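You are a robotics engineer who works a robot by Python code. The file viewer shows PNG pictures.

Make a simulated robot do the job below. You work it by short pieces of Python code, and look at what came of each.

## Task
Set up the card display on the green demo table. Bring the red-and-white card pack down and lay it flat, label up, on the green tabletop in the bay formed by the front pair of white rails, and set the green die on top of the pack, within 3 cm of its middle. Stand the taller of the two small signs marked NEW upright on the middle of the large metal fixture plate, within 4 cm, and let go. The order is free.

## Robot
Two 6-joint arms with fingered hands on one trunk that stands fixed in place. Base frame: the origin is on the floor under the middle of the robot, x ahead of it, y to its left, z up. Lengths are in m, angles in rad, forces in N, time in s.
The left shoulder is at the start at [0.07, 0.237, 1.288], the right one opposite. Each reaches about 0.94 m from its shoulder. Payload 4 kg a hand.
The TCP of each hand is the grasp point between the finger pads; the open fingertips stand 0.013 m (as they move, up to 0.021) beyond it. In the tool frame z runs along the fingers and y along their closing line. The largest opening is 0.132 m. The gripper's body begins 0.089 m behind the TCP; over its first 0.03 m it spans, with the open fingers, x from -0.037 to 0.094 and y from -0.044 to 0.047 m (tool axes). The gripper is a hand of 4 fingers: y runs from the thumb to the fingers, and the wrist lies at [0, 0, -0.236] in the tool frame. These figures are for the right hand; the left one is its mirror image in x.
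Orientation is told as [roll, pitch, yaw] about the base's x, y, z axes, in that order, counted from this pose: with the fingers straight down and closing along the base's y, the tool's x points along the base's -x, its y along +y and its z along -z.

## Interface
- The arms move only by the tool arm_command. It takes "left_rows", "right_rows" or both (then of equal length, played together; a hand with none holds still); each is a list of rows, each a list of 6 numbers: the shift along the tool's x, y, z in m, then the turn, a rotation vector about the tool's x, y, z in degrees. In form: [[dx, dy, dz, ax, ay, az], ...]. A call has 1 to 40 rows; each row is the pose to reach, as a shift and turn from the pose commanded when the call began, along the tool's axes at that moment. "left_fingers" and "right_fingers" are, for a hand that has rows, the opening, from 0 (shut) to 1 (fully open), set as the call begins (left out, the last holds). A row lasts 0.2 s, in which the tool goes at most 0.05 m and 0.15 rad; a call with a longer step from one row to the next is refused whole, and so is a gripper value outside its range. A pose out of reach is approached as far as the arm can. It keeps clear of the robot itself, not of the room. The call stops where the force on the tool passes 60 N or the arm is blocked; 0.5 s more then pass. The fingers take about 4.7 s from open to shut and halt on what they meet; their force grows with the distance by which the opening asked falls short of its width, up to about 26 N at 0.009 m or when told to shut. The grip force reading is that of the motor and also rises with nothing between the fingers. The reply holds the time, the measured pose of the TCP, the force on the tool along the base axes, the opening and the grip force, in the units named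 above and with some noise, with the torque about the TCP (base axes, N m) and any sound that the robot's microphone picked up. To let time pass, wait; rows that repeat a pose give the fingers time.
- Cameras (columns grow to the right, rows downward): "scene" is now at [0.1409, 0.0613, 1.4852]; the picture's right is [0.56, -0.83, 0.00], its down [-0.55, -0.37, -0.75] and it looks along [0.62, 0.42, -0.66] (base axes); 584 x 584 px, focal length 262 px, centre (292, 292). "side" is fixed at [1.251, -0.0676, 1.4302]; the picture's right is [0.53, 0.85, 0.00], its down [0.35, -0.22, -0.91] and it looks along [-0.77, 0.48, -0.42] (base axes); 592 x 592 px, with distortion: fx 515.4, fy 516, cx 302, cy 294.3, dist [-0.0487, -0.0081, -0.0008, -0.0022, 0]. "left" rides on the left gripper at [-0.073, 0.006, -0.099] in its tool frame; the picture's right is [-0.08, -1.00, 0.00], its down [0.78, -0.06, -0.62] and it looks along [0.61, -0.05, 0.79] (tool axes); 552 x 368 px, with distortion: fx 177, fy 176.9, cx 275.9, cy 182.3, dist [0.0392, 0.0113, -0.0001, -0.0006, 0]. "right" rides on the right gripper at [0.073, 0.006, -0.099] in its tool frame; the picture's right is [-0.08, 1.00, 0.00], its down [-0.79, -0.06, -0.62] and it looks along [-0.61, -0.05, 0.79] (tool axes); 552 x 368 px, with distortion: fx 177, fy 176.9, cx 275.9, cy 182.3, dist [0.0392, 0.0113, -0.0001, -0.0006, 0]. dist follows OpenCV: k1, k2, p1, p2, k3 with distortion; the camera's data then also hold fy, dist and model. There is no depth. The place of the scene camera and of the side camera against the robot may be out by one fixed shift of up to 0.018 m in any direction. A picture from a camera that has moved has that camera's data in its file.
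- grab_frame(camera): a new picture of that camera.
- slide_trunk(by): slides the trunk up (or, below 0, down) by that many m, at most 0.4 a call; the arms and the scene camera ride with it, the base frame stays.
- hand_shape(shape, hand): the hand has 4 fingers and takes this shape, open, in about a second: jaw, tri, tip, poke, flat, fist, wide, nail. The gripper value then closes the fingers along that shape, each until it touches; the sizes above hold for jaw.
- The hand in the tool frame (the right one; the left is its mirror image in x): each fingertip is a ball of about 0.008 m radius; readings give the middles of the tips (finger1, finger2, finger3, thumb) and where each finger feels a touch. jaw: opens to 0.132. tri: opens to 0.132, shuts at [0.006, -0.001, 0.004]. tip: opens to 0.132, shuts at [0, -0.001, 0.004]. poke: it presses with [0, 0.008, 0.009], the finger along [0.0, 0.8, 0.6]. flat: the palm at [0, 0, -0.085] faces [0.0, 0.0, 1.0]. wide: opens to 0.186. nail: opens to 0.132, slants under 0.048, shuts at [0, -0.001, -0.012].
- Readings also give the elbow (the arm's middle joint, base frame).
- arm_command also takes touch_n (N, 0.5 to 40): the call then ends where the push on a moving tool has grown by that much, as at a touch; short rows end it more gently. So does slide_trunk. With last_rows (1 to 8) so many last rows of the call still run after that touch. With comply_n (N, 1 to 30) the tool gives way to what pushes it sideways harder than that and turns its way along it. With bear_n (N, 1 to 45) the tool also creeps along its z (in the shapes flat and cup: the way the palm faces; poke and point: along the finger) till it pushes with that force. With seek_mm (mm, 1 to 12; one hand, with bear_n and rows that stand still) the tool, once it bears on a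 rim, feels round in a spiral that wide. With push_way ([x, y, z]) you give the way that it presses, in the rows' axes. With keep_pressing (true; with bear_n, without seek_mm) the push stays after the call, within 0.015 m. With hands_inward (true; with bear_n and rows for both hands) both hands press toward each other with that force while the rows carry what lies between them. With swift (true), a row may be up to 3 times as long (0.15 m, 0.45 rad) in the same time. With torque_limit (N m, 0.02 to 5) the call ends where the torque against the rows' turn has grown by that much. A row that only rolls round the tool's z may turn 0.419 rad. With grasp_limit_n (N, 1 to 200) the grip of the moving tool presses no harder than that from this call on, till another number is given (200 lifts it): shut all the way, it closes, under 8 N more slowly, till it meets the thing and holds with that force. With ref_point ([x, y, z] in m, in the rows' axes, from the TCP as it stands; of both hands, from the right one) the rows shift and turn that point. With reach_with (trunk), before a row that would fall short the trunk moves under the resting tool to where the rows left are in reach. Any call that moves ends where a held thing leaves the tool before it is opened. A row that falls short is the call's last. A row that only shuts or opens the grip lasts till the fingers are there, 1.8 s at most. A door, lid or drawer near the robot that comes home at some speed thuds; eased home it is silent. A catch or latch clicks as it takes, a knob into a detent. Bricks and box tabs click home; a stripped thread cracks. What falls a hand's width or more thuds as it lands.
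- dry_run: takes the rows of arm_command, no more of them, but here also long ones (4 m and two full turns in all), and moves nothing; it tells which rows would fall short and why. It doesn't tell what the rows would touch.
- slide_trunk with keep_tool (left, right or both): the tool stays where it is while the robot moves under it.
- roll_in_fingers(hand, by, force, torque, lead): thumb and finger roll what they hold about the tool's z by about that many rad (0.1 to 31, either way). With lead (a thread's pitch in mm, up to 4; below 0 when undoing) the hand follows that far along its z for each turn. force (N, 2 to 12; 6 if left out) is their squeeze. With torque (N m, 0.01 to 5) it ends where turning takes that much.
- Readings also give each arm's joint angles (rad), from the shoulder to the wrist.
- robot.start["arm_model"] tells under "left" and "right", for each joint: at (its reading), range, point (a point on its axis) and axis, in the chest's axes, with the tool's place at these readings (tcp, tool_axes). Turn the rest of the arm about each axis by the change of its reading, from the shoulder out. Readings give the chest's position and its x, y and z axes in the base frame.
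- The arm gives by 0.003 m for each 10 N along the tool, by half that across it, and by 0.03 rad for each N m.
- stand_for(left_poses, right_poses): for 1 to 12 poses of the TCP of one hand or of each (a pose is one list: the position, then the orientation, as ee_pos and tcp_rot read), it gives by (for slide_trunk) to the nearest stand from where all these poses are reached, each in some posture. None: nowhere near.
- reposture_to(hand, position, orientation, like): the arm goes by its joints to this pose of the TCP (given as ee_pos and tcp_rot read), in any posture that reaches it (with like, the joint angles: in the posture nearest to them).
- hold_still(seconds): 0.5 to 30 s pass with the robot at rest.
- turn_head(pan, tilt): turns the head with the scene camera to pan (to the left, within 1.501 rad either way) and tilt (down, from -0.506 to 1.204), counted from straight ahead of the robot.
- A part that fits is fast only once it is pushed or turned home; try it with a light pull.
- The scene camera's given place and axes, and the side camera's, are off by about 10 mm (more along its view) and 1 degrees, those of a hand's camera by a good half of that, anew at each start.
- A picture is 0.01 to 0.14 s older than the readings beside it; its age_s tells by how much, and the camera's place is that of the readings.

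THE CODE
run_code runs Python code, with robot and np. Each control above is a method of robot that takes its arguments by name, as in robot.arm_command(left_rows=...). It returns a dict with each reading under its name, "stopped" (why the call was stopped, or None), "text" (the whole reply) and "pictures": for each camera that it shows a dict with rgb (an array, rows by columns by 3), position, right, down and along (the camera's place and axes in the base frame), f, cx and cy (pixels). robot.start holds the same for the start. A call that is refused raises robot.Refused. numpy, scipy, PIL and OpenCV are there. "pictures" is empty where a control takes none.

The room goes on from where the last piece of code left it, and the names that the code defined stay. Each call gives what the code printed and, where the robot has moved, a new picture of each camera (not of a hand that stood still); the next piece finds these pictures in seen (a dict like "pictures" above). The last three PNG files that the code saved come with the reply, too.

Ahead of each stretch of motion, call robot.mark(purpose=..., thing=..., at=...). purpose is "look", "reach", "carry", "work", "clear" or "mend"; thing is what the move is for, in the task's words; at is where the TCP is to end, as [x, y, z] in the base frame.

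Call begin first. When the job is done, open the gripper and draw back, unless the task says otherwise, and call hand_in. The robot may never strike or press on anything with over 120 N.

Request:
begin()

```text
The code runs in /workdir/runs/start0.
clock: 0.0
left_ee_pos: [0.3737, 0.4876, 1.2471]
left_tcp_rot: [0.0, -0.001, 0.0]
left_contact_force: [0.8, 1.0, -0.2]
left_wrist_torque: [0.02, 0.0, -0.03]
left_gripper_width: 0.1317
left_grasp_force: 0.0
left_shape: jaw
left_fingertips: [[-0.023, 0.074, 0.0042], [-0.0007, 0.074, 0.005], [0.0228, 0.0745, 0.0049], [0.0003, -0.0758, 0.0036]]
left_joint angles: [0.442, 1.759, 0.0, 1.97, -1.223, 1.904, -1.154]
left_elbow: [0.069, 0.5877, 1.3609]
right_ee_pos: [0.6659, 0.0102, 1.3264]
right_tcp_rot: [0.0, 0.0, 0.002]
right_contact_force: [0.2, -0.1, -1.3]
right_wrist_torque: [0.01, -0.01, 0.0]
right_gripper_width: 0.132
right_grasp_force: 0.1
right_shape: jaw
right_fingertips: [[0.0229, 0.0741, 0.006], [0.0, 0.0746, 0.0048], [-0.0222, 0.0743, 0.0044], [-0.0006, -0.0755, 0.0038]]
right_joint angles: [1.969, -0.361, 0.0, 0.07, 0.152, -2.011, -1.171]
right_elbow: [0.3664, -0.1115, 1.4457]
trunk travel left (down, up): [-0.77, 0.17]
chest position: [-0.0002, -0.0005, 1.2876]
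chest axes: [[1.0, 0.0004, -0.0003], [-0.0004, 1.0, -0.0002], [0.0003, 0.0002, 1.0]]
head pan, tilt: [0.593, 0.717]
at 0 s; pictures: scene, right, left, side
```

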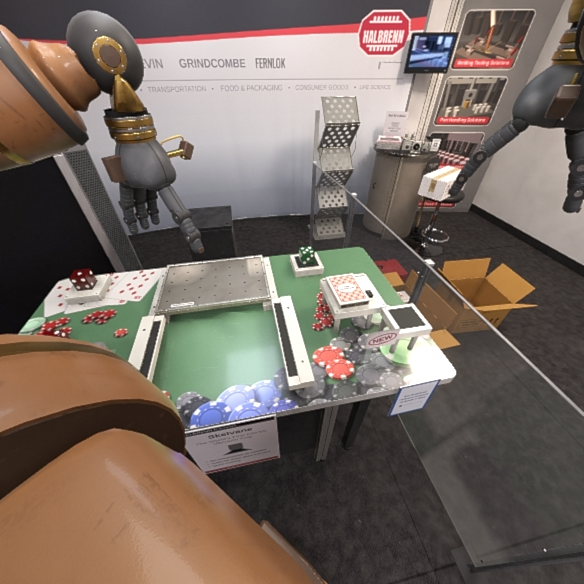

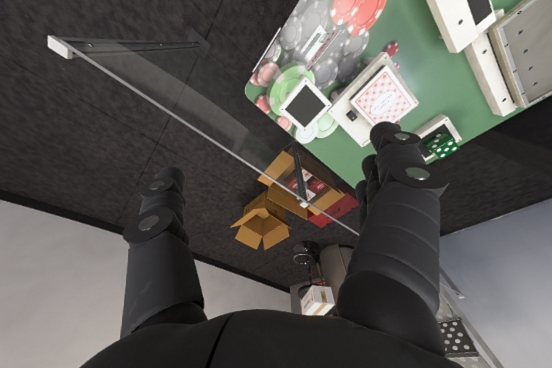

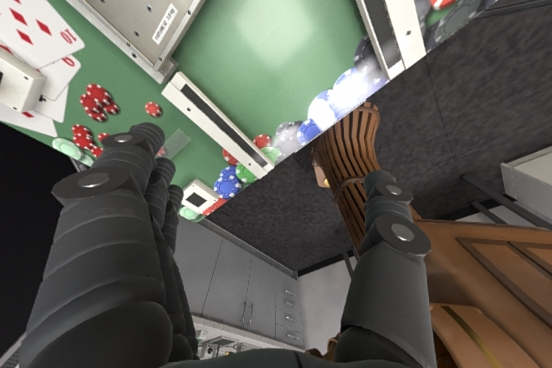

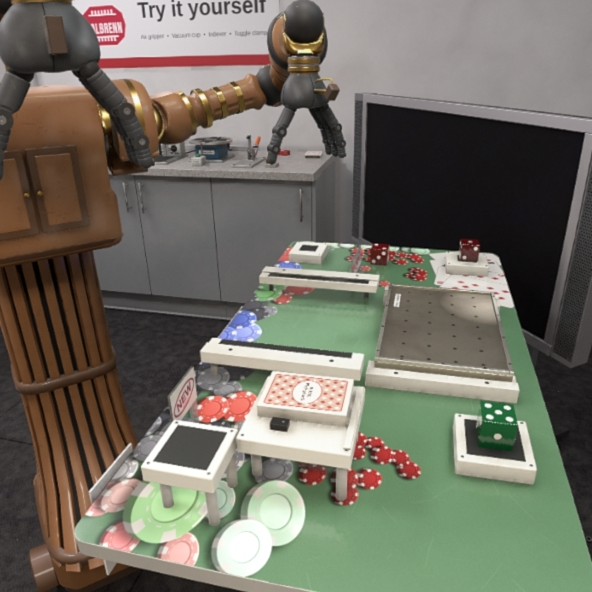

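```python
import numpy as np, cv2, json
from PIL import Image
S=robot.start
print(S.keys())
P0=S['pictures']
for k,v in P0.items():
    print(k,{a:(b if a!='rgb' else b.shape) for a,b in v.items()})
print(json.dumps(S['arm_model'],default=lambda x: np.array(x).tolist()))
def crop(p,box,name,s=4):
    im=p['rgb'] if isinstance(p,dict) else p
    x0,y0,x1,y1=box
    c=np.ascontiguousarray(im[y0:y1,x0:x1]).astype(np.uint8)
    c=cv2.resize(c,None,fx=s,fy=s,interpolation=cv2.INTER_CUBIC)
    Image.fromarray(c).save(name)
crop(P0['scene'],(270,220,470,420),'a.png',5)
crop(P0['side'],(250,220,520,320),'b.png',5)
crop(P0['side'],(120,340,380,540),'c.png',4)
```

```text
dict_keys(['stopped', 'text', 'clock', 'left_ee_pos', 'left_tcp_rot', 'left_contact_force', 'left_wrist_torque', 'left_gripper_width', 'left_grasp_force', 'left_shape', 'left_fingertips', 'left_joint angles', 'left_elbow', 'right_ee_pos', 'right_tcp_rot', 'right_contact_force', 'right_wrist_torque', 'right_gripper_width', 'right_grasp_force', 'right_shape', 'right_fingertips', 'right_joint angles', 'right_elbow', 'trunk travel left (down, up)', 'chest position', 'chest axes', 'head pan, tilt', 'pictures', 'arm_model'])
scene {'position': array([0.1409, 0.0613, 1.4852]), 'right': array([ 0.5592, -0.829 ,  0.    ]), 'down': array([-0.5455, -0.3679, -0.753 ]), 'along': array([ 0.6243,  0.4211, -0.658 ]), 'f': 261.9, 'cx': 292.0, 'cy': 292.0, 'age_s': 0.034, 'rgb': (584, 584, 3)}
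right {'position': array([0.5937, 0.0166, 1.4256]), 'right': array([0.0769, 0.9971, 0.001 ]), 'down': array([ 0.7851, -0.0612,  0.6163]), 'along': array([ 0.6144, -0.0466, -0.7876]), 'f': 177.0, 'cx': 275.9, 'cy': 182.3, 'fy': 176.9, 'dist': array([ 0.0392,  0.0113, -0.0001, -0.0006,  0.    ]), 'model': 'radial', 'age_s': 0.021, 'rgb': (368, 552, 3)}
left {'position': array([0.4488, 0.4931, 1.3451]), 'right': array([ 7.68e-02, -9.97e-01,  6.00e-04]), 'down': array([-0.785 , -0.0602,  0.6165]), 'along': array([-0.6147, -0.0478, -0.7873]), 'f': 177.0, 'cx': 275.9, 'cy': 182.3, 'fy': 176.9, 'dist': array([ 0.0392,  0.0113, -0.0001, -0.0006,  0.    ]), 'model': 'radial', 'age_s': 0.04, 'rgb': (368, 552, 3)}
side {'position': array([ 1.251 , -0.0676,  1.4302]), 'right': array([0.5293, 0.8485, 0.    ]), 'down': array([ 0.3548, -0.2213, -0.9084]), 'along': array([-0.7707,  0.4808, -0.4182]), 'f': 515.4, 'cx': 302.0, 'cy': 294.3, 'fy': 516.0, 'dist': array([-0.0487, -0.0081, -0.0008, -0.0022,  0.    ]), 'model': 'radial', 'age_s': 0.039, 'rgb': (592, 592, 3)}
{"left": {"at": [0.44122, 1.75929, 0.0, 1.97083, -1.22313, 1.90433, -1.15384], "range": [[-1.15192, 2.96706], [-0.40143, 2.56563], [0.0, 0.0], [0.03491, 2.51327], [-2.86234, 2.86234], [-2.00713, 2.00713], [-3.00197, 3.00197]], "point": [[0.0696, 0.1636, 0.0003], [0.0696, 0.2365, 0.0003], [0.061, 0.3421, 0.0185], [0.0692, 0.5885, 0.0744], [0.1723, 0.575, 0.1203], [0.373, 0.4861, 0.1964], [0.373, 0.4862, 0.1414]], "axis": [[0.0, -1.0, -0.0002], [0.9041, -0.0001, 0.4273], [0.0, 0.0, 0.0], [0.4198, 0.1875, -0.8881], [-0.8639, 0.3826, -0.3275], [0.4047, 0.9144, 0.0007], [-0.0004, -0.0006, 1.0]], "slides": [false, false, false, false, false, false, false], "tcp": [0.3731, 0.4863, -0.0399], "tool_axes": [[-1.0, -0.0003, -0.0004],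 [-0.0003, 1.0, 0.0006], [0.0004, 0.0006, -1.0]]}, "right": {"at": [1.96821, -0.36059, 0.0, 0.06929, 0.15149, -2.0101, -1.17181], "range": [[-1.15192, 2.96706], [-0.40143, 2.56563], [0.0, 0.0], [0.03491, 2.51327], [-2.86234, 2.86234], [-2.00713, 2.00713], [-3.00197, 3.00197]], "point": [[0.0696, -0.164, 0.0002], [0.0696, -0.2369, 0.0002], [0.1623, -0.199, 0.0392], [0.3667, -0.1105, 0.159], [0.4717, -0.0712, 0.1775], [0.6654, 0.0105, 0.2763], [0.6654, 0.0105, 0.2213]], "axis": [[0.0, -1.0, -0.0002], [0.3873, 0.0002, -0.9219], [0.0, 0.0, 0.0], [0.3253, -0.9357, 0.1365], [0.8337, 0.352, 0.4255], [0.3889, -0.9213, 0.0], [0.0003, 0.0001, -1.0]], "slides": [false, false, false, false, false, false, false], "tcp": [0.6655, 0.0105, 0.04], "tool_axes": [[-1.0, -0.0004, -0.0003], [-0.0004, 1.0, 0.0001], [0.0003, 0.0001, -1.0]]}}
at 0 s; pictures: a.png, b.png, c.png
```

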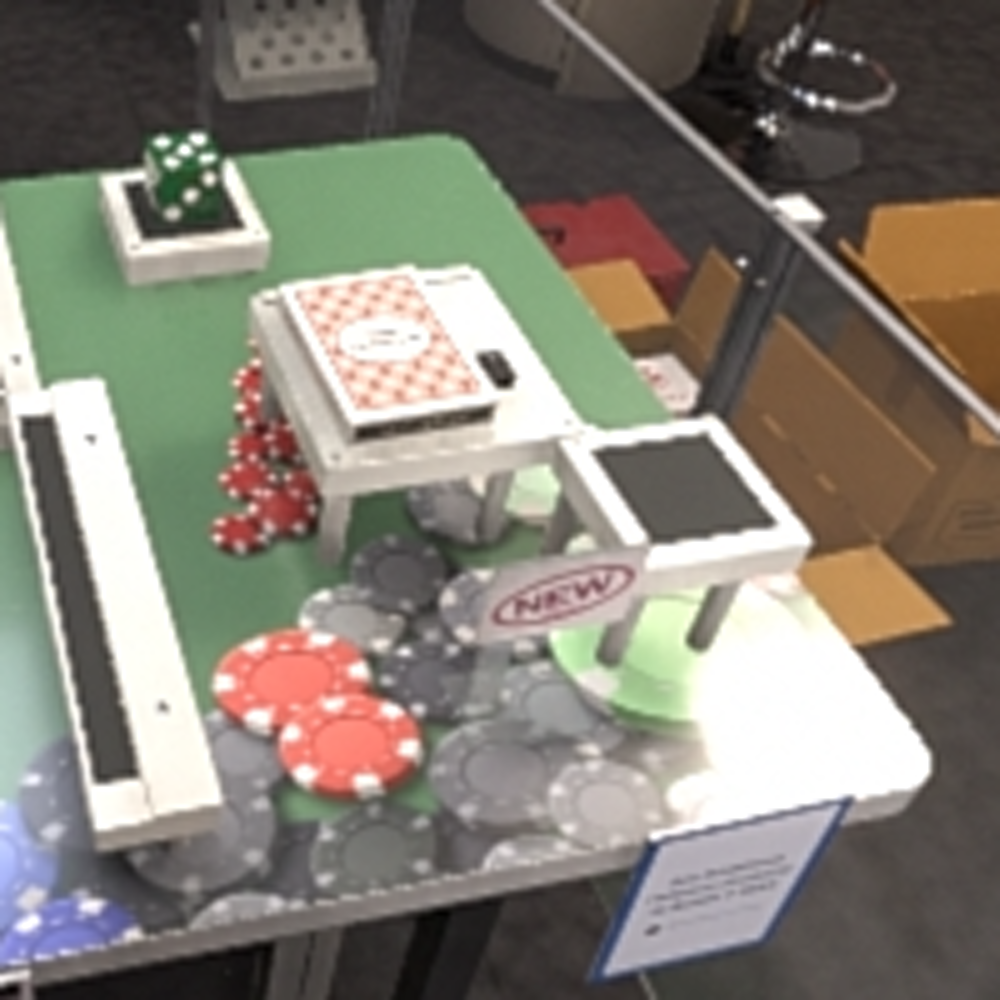

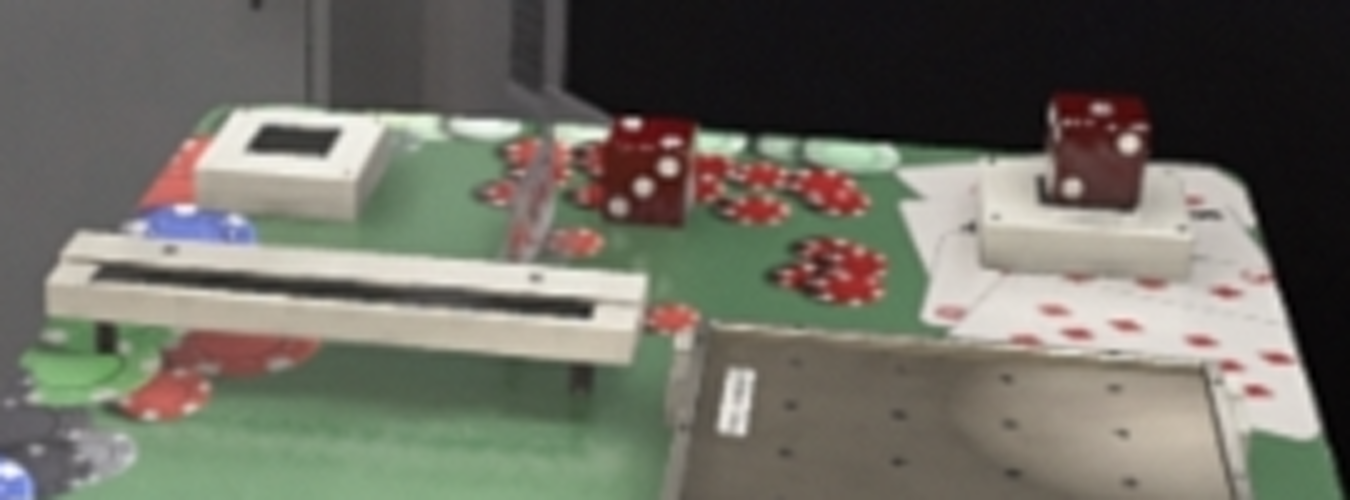

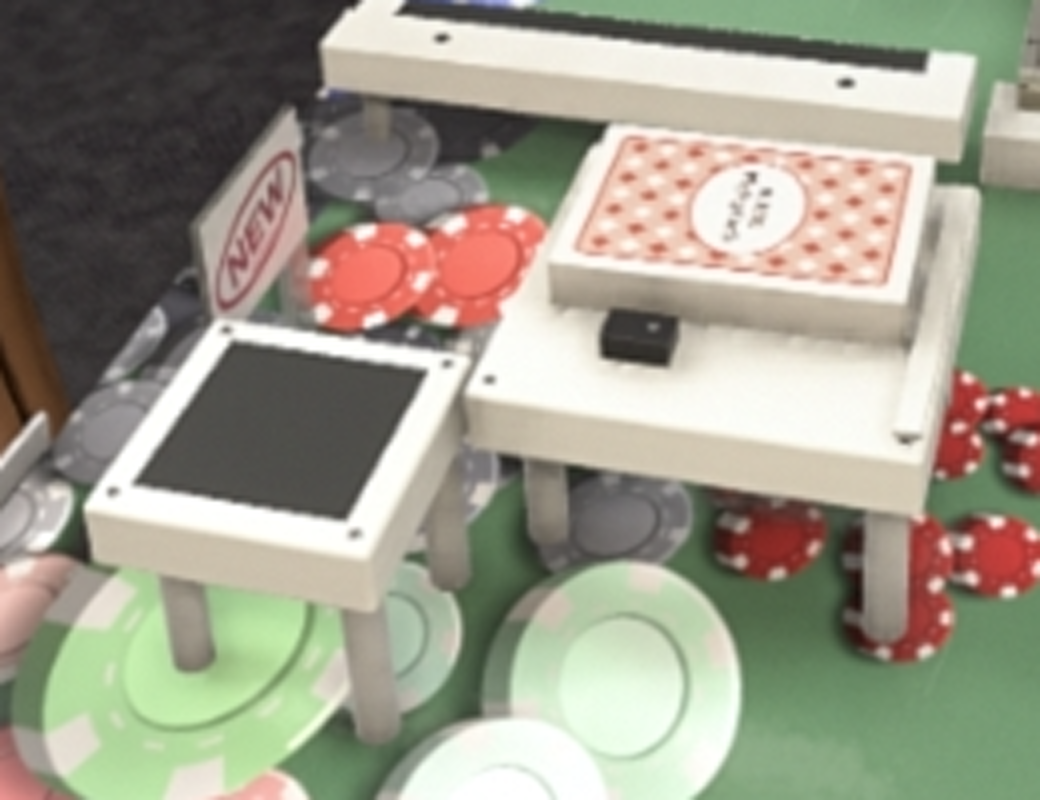

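```python
crop(P0['right'],(240,0,480,190),'a.png',5)
crop(P0['left'],(110,40,330,240),'b.png',5)
crop(P0['scene'],(0,230,330,440),'c.png',4)
```

```text
at 0 s; pictures: a.png, b.png, c.png
```

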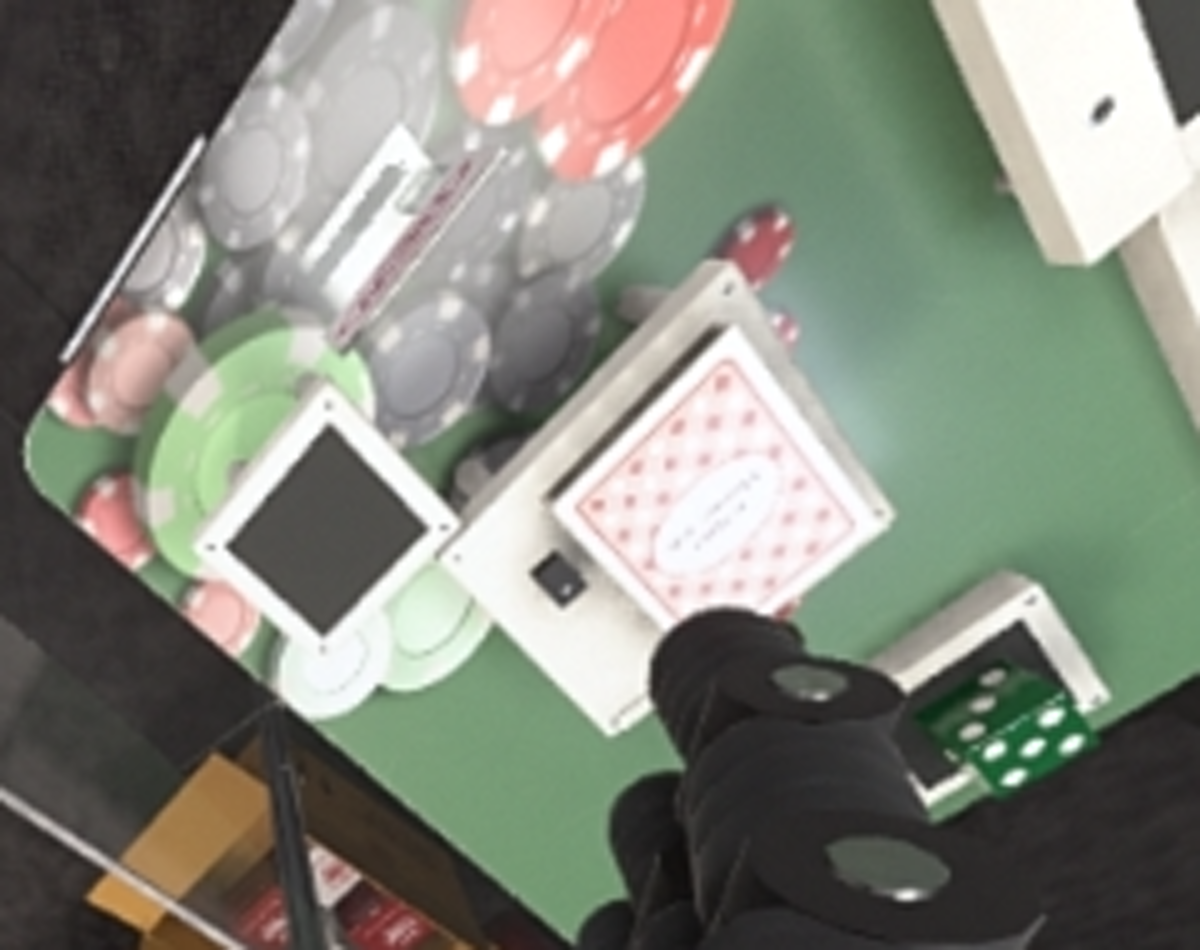

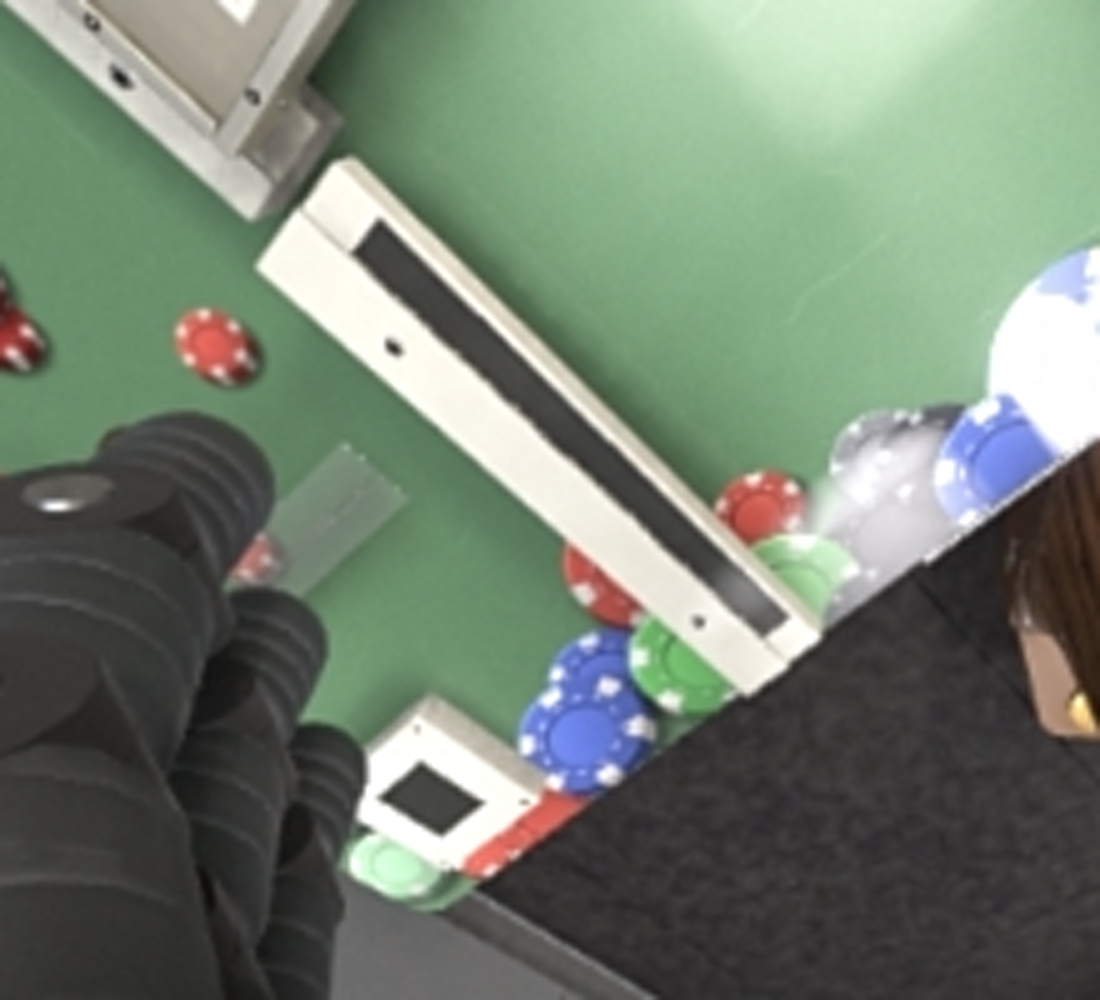

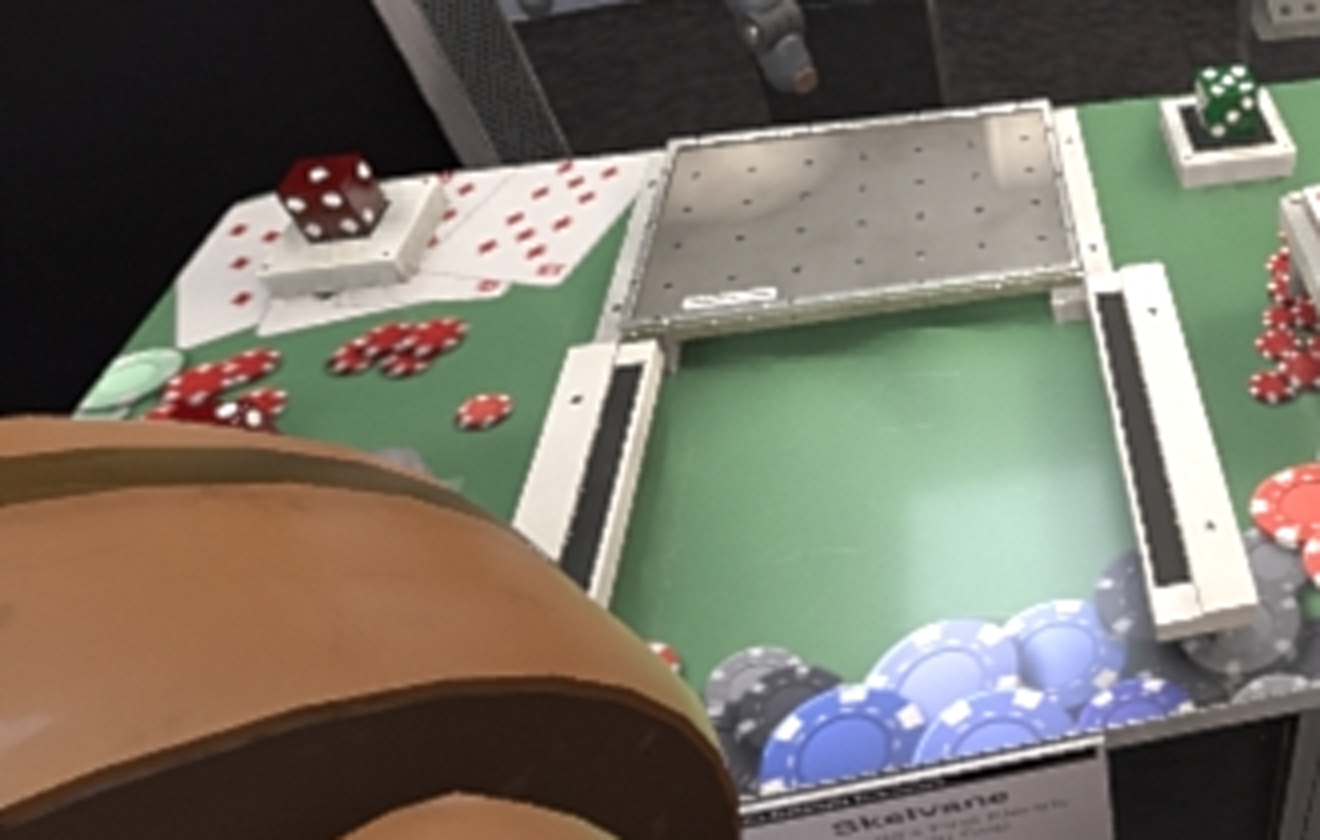

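```python
from scipy.spatial.transform import Rotation as Rot
from scipy.optimize import least_squares
def avg(cam,n=6):
    ps=[robot.grab_frame(camera=cam)['pictures'][cam] for _ in range(n)]
    p=dict(ps[0]); p['rgb']=np.mean([q['rgb'].astype(float) for q in ps],0).round().astype(np.uint8)
    for k in ('position','right','down','along'): p[k]=np.mean([q[k] for q in ps],0)
    p['name']=cam
    return p
A0={c:avg(c) for c in ('scene','side','left','right')}
def cropg(p,box,name,s=6,step=10,gam=1.0,pts=None):
    im=p['rgb'] if isinstance(p,dict) else p
    x0,y0,x1,y1=box
    c=np.ascontiguousarray(im[y0:y1,x0:x1]).astype(np.float32)
    c=255*(c/255)**gam
    c=cv2.resize(c,None,fx=s,fy=s,interpolation=cv2.INTER_CUBIC).clip(0,255).astype(np.uint8)
    for x in range((x0//step+1)*step,x1,step):
        X=int((x-x0)*s); cv2.line(c,(X,0),(X,8),(255,255,0),1); cv2.putText(c,str(x),(X-12,20),0,0.38,(255,255,0),1)
    for y in range((y0//step+1)*step,y1,step):
        Y=int((y-y0)*s); cv2.line(c,(0,Y),(8,Y),(255,255,0),1); cv2.putText(c,str(y),(10,Y+4),0,0.38,(255,255,0),1)
    if pts is not None:
        for q in pts:
            cv2.drawMarker(c,(int(round((q[0]-x0)*s)),int(round((q[1]-y0)*s))),(0,255,255),cv2.MARKER_CROSS,9,1)
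    Image.fromarray(c).save(name)
    return c
cropg(A0['scene'],(280,235,440,375),'a.png',7)
cropg(A0['side'],(135,335,375,510),'b.png',5)
cropg(A0['right'],(270,10,470,170),'c.png',6,gam=1.5)
print(robot.grab_frame(camera='scene')['text'])
```

```text
taken
at 0 s; pictures: a.png, b.png, c.png
```

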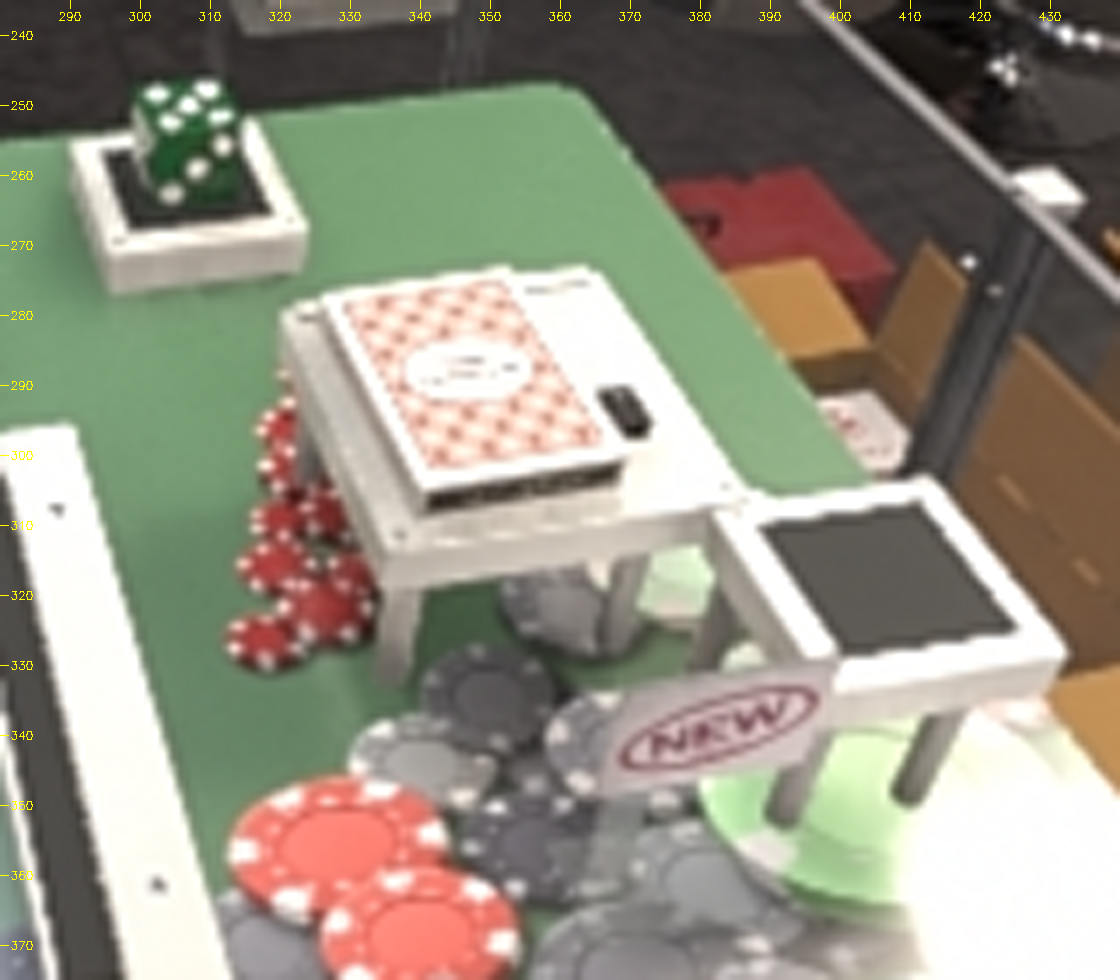

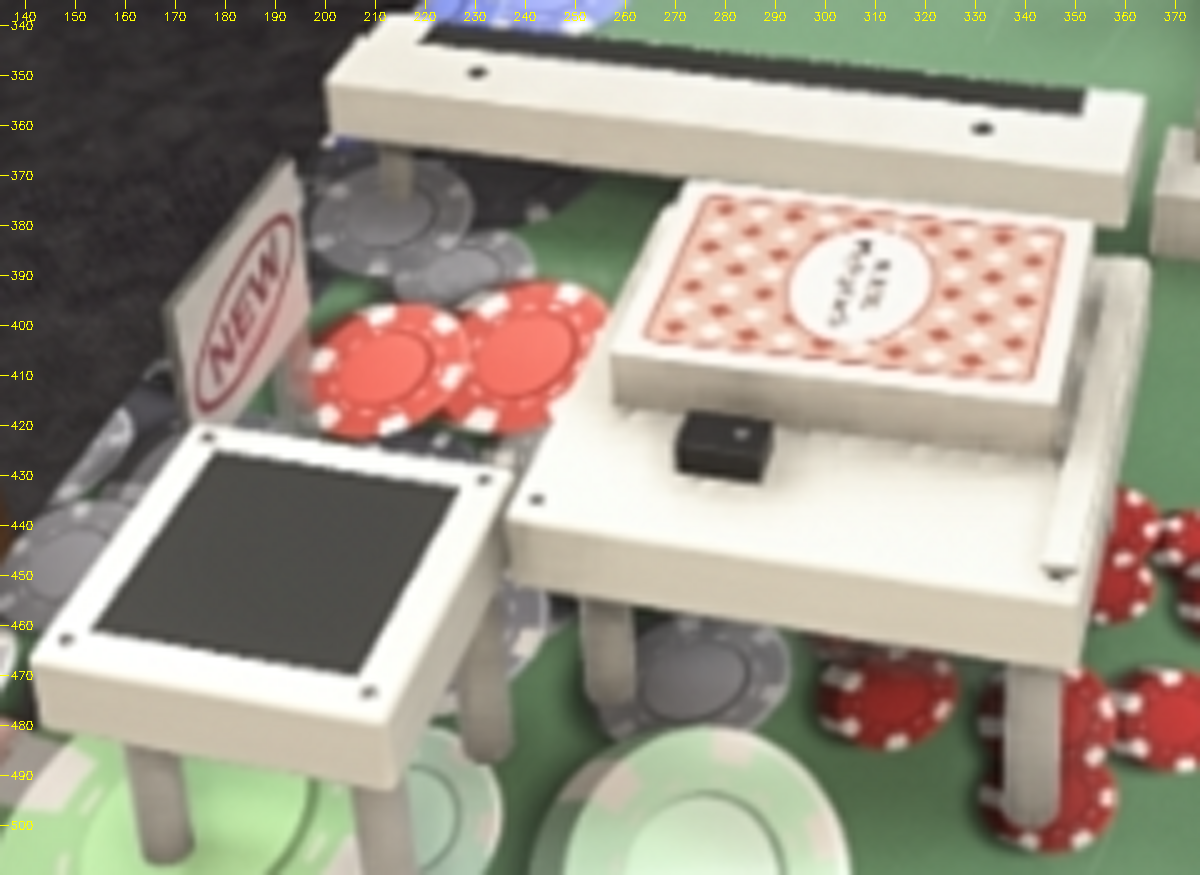

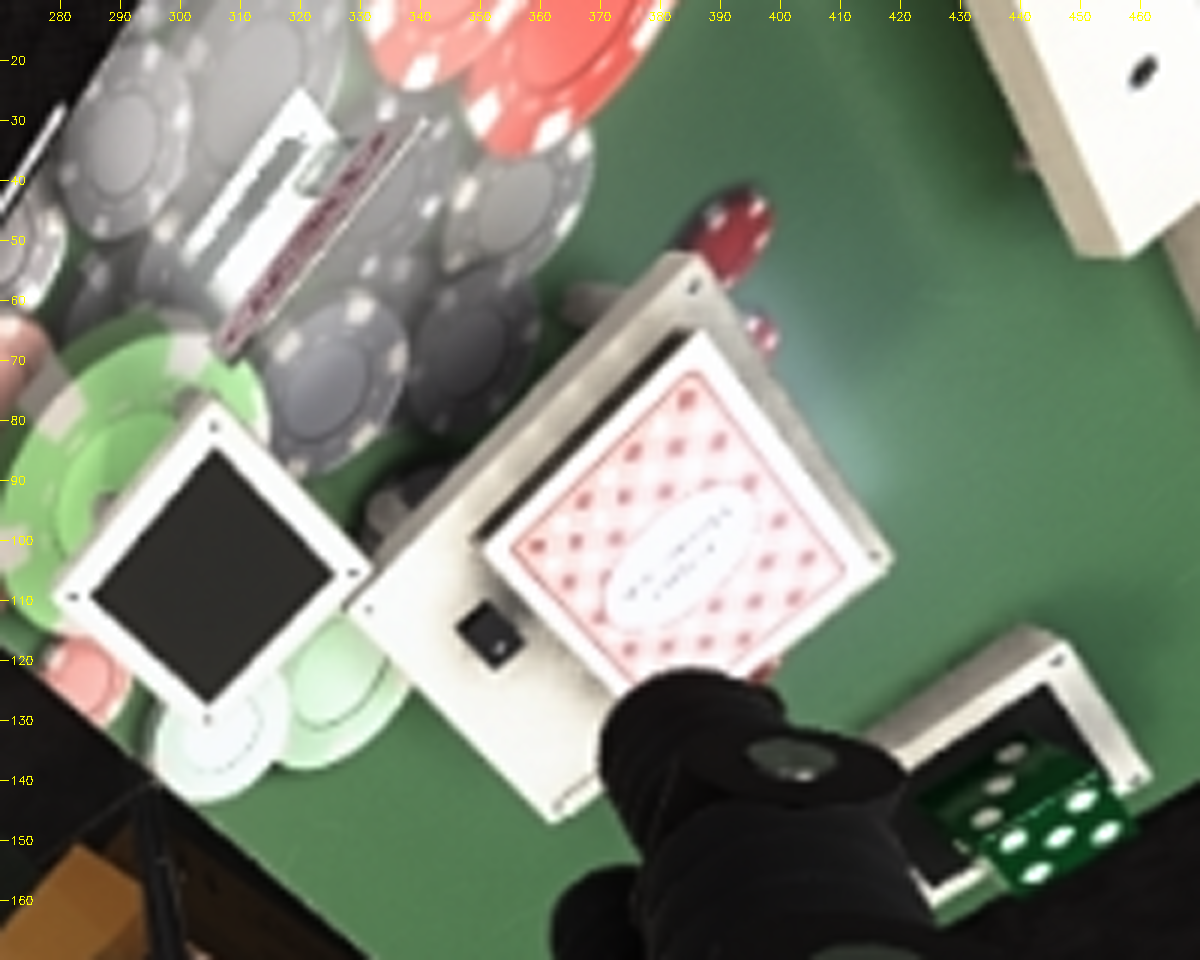

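```python
cropg(A0['side'],(360,270,550,490),'a.png',5)
cropg(A0['scene'],(120,245,325,400),'b.png',6)
cropg(A0['left'],(130,0,440,190),'c.png',4)
```

```text
at 0 s; pictures: a.png, b.png, c.png
```

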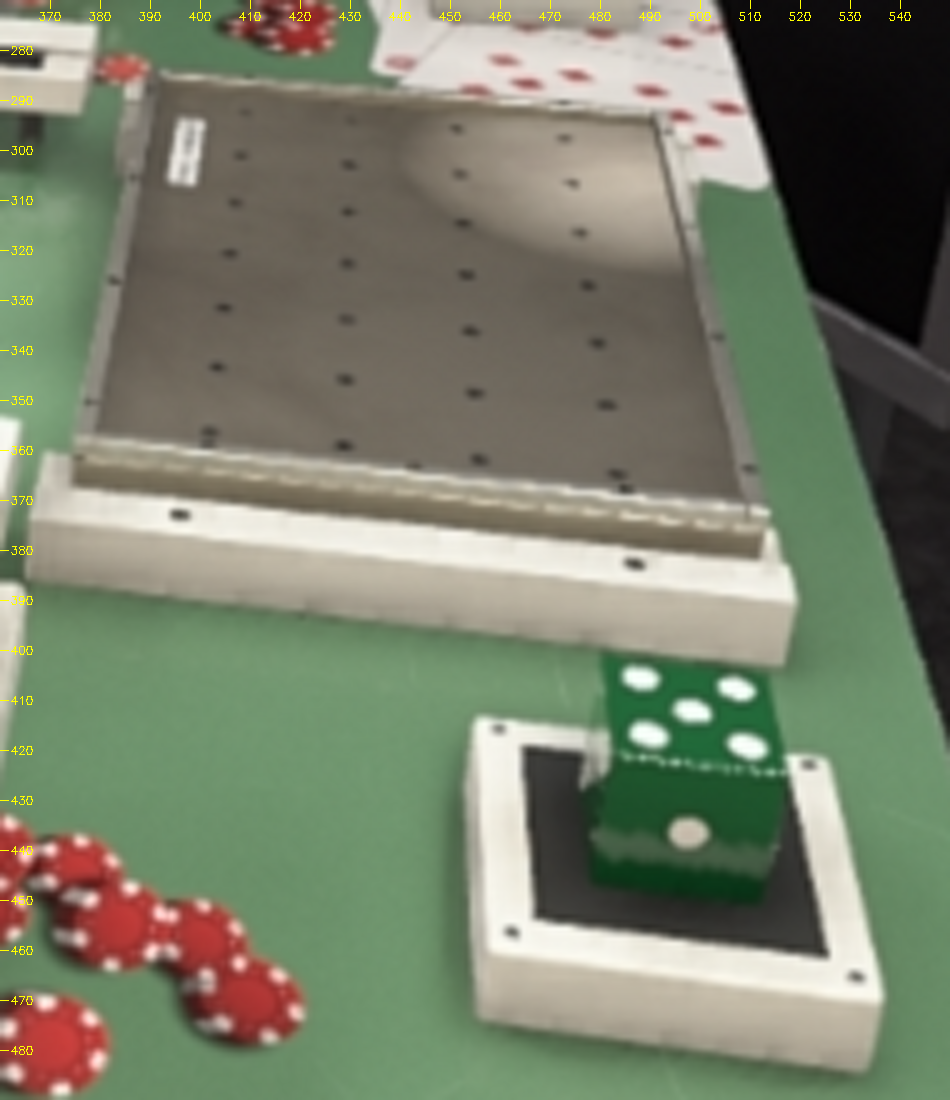

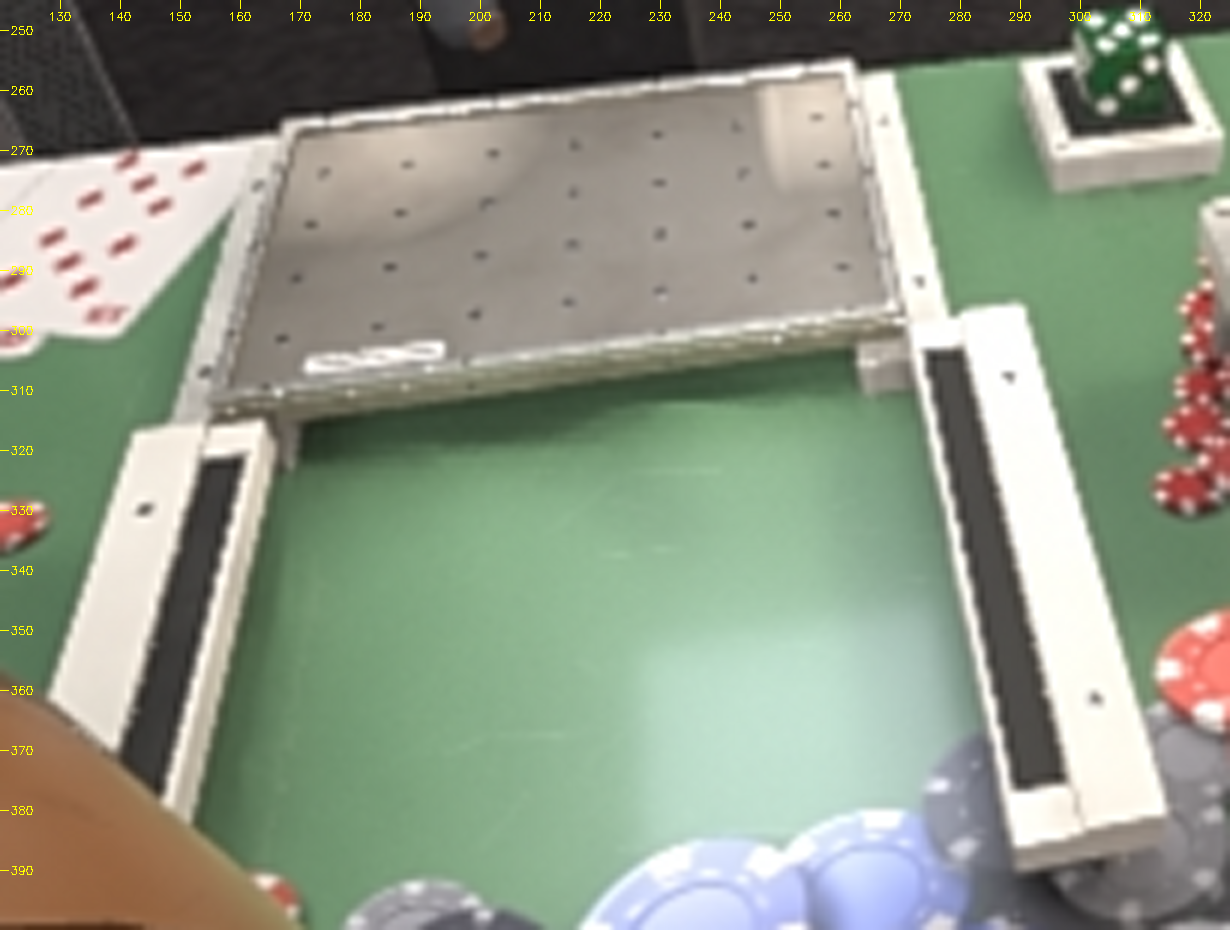

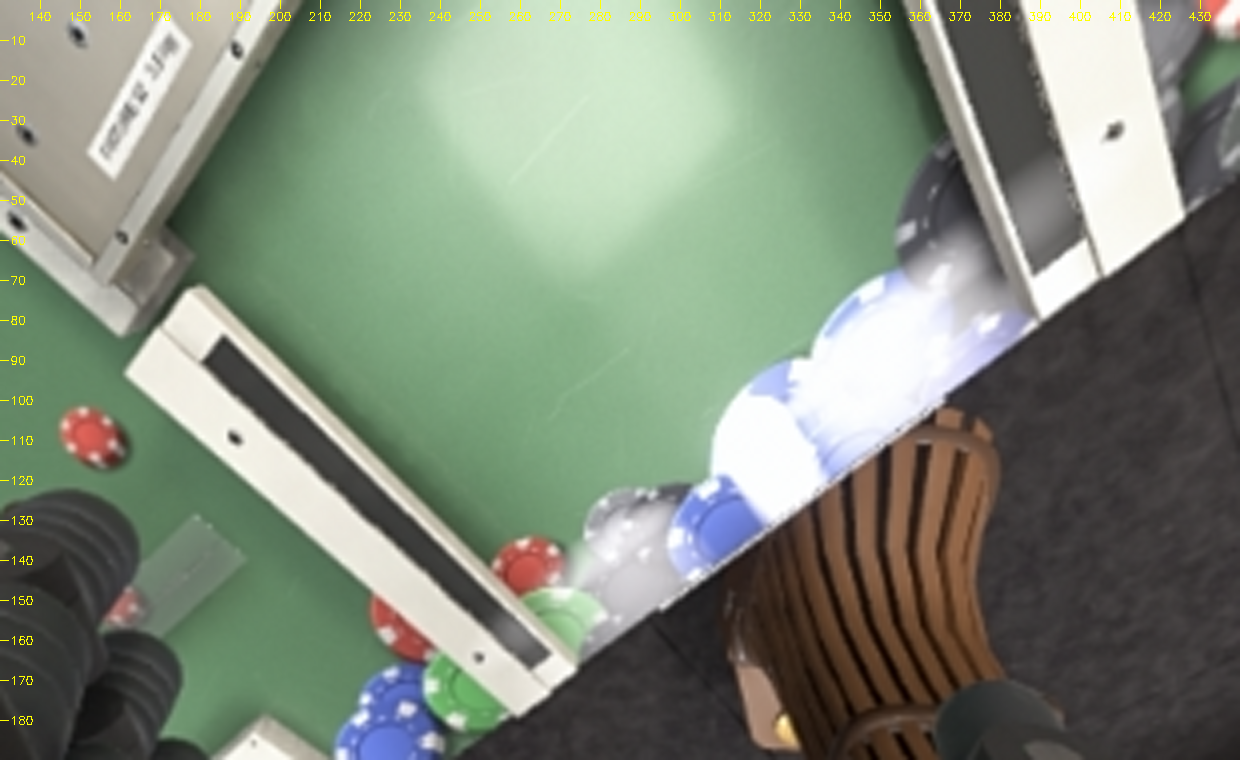

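```python
cropg(A0['side'],(250,230,420,310),'a.png',8)
cropg(A0['right'],(410,0,552,170),'b.png',6,gam=1.3)
cropg(A0['right'],(285,10,355,80),'c.png',14,gam=1.5)
```

```text
at 0 s; pictures: a.png, b.png, c.png
```

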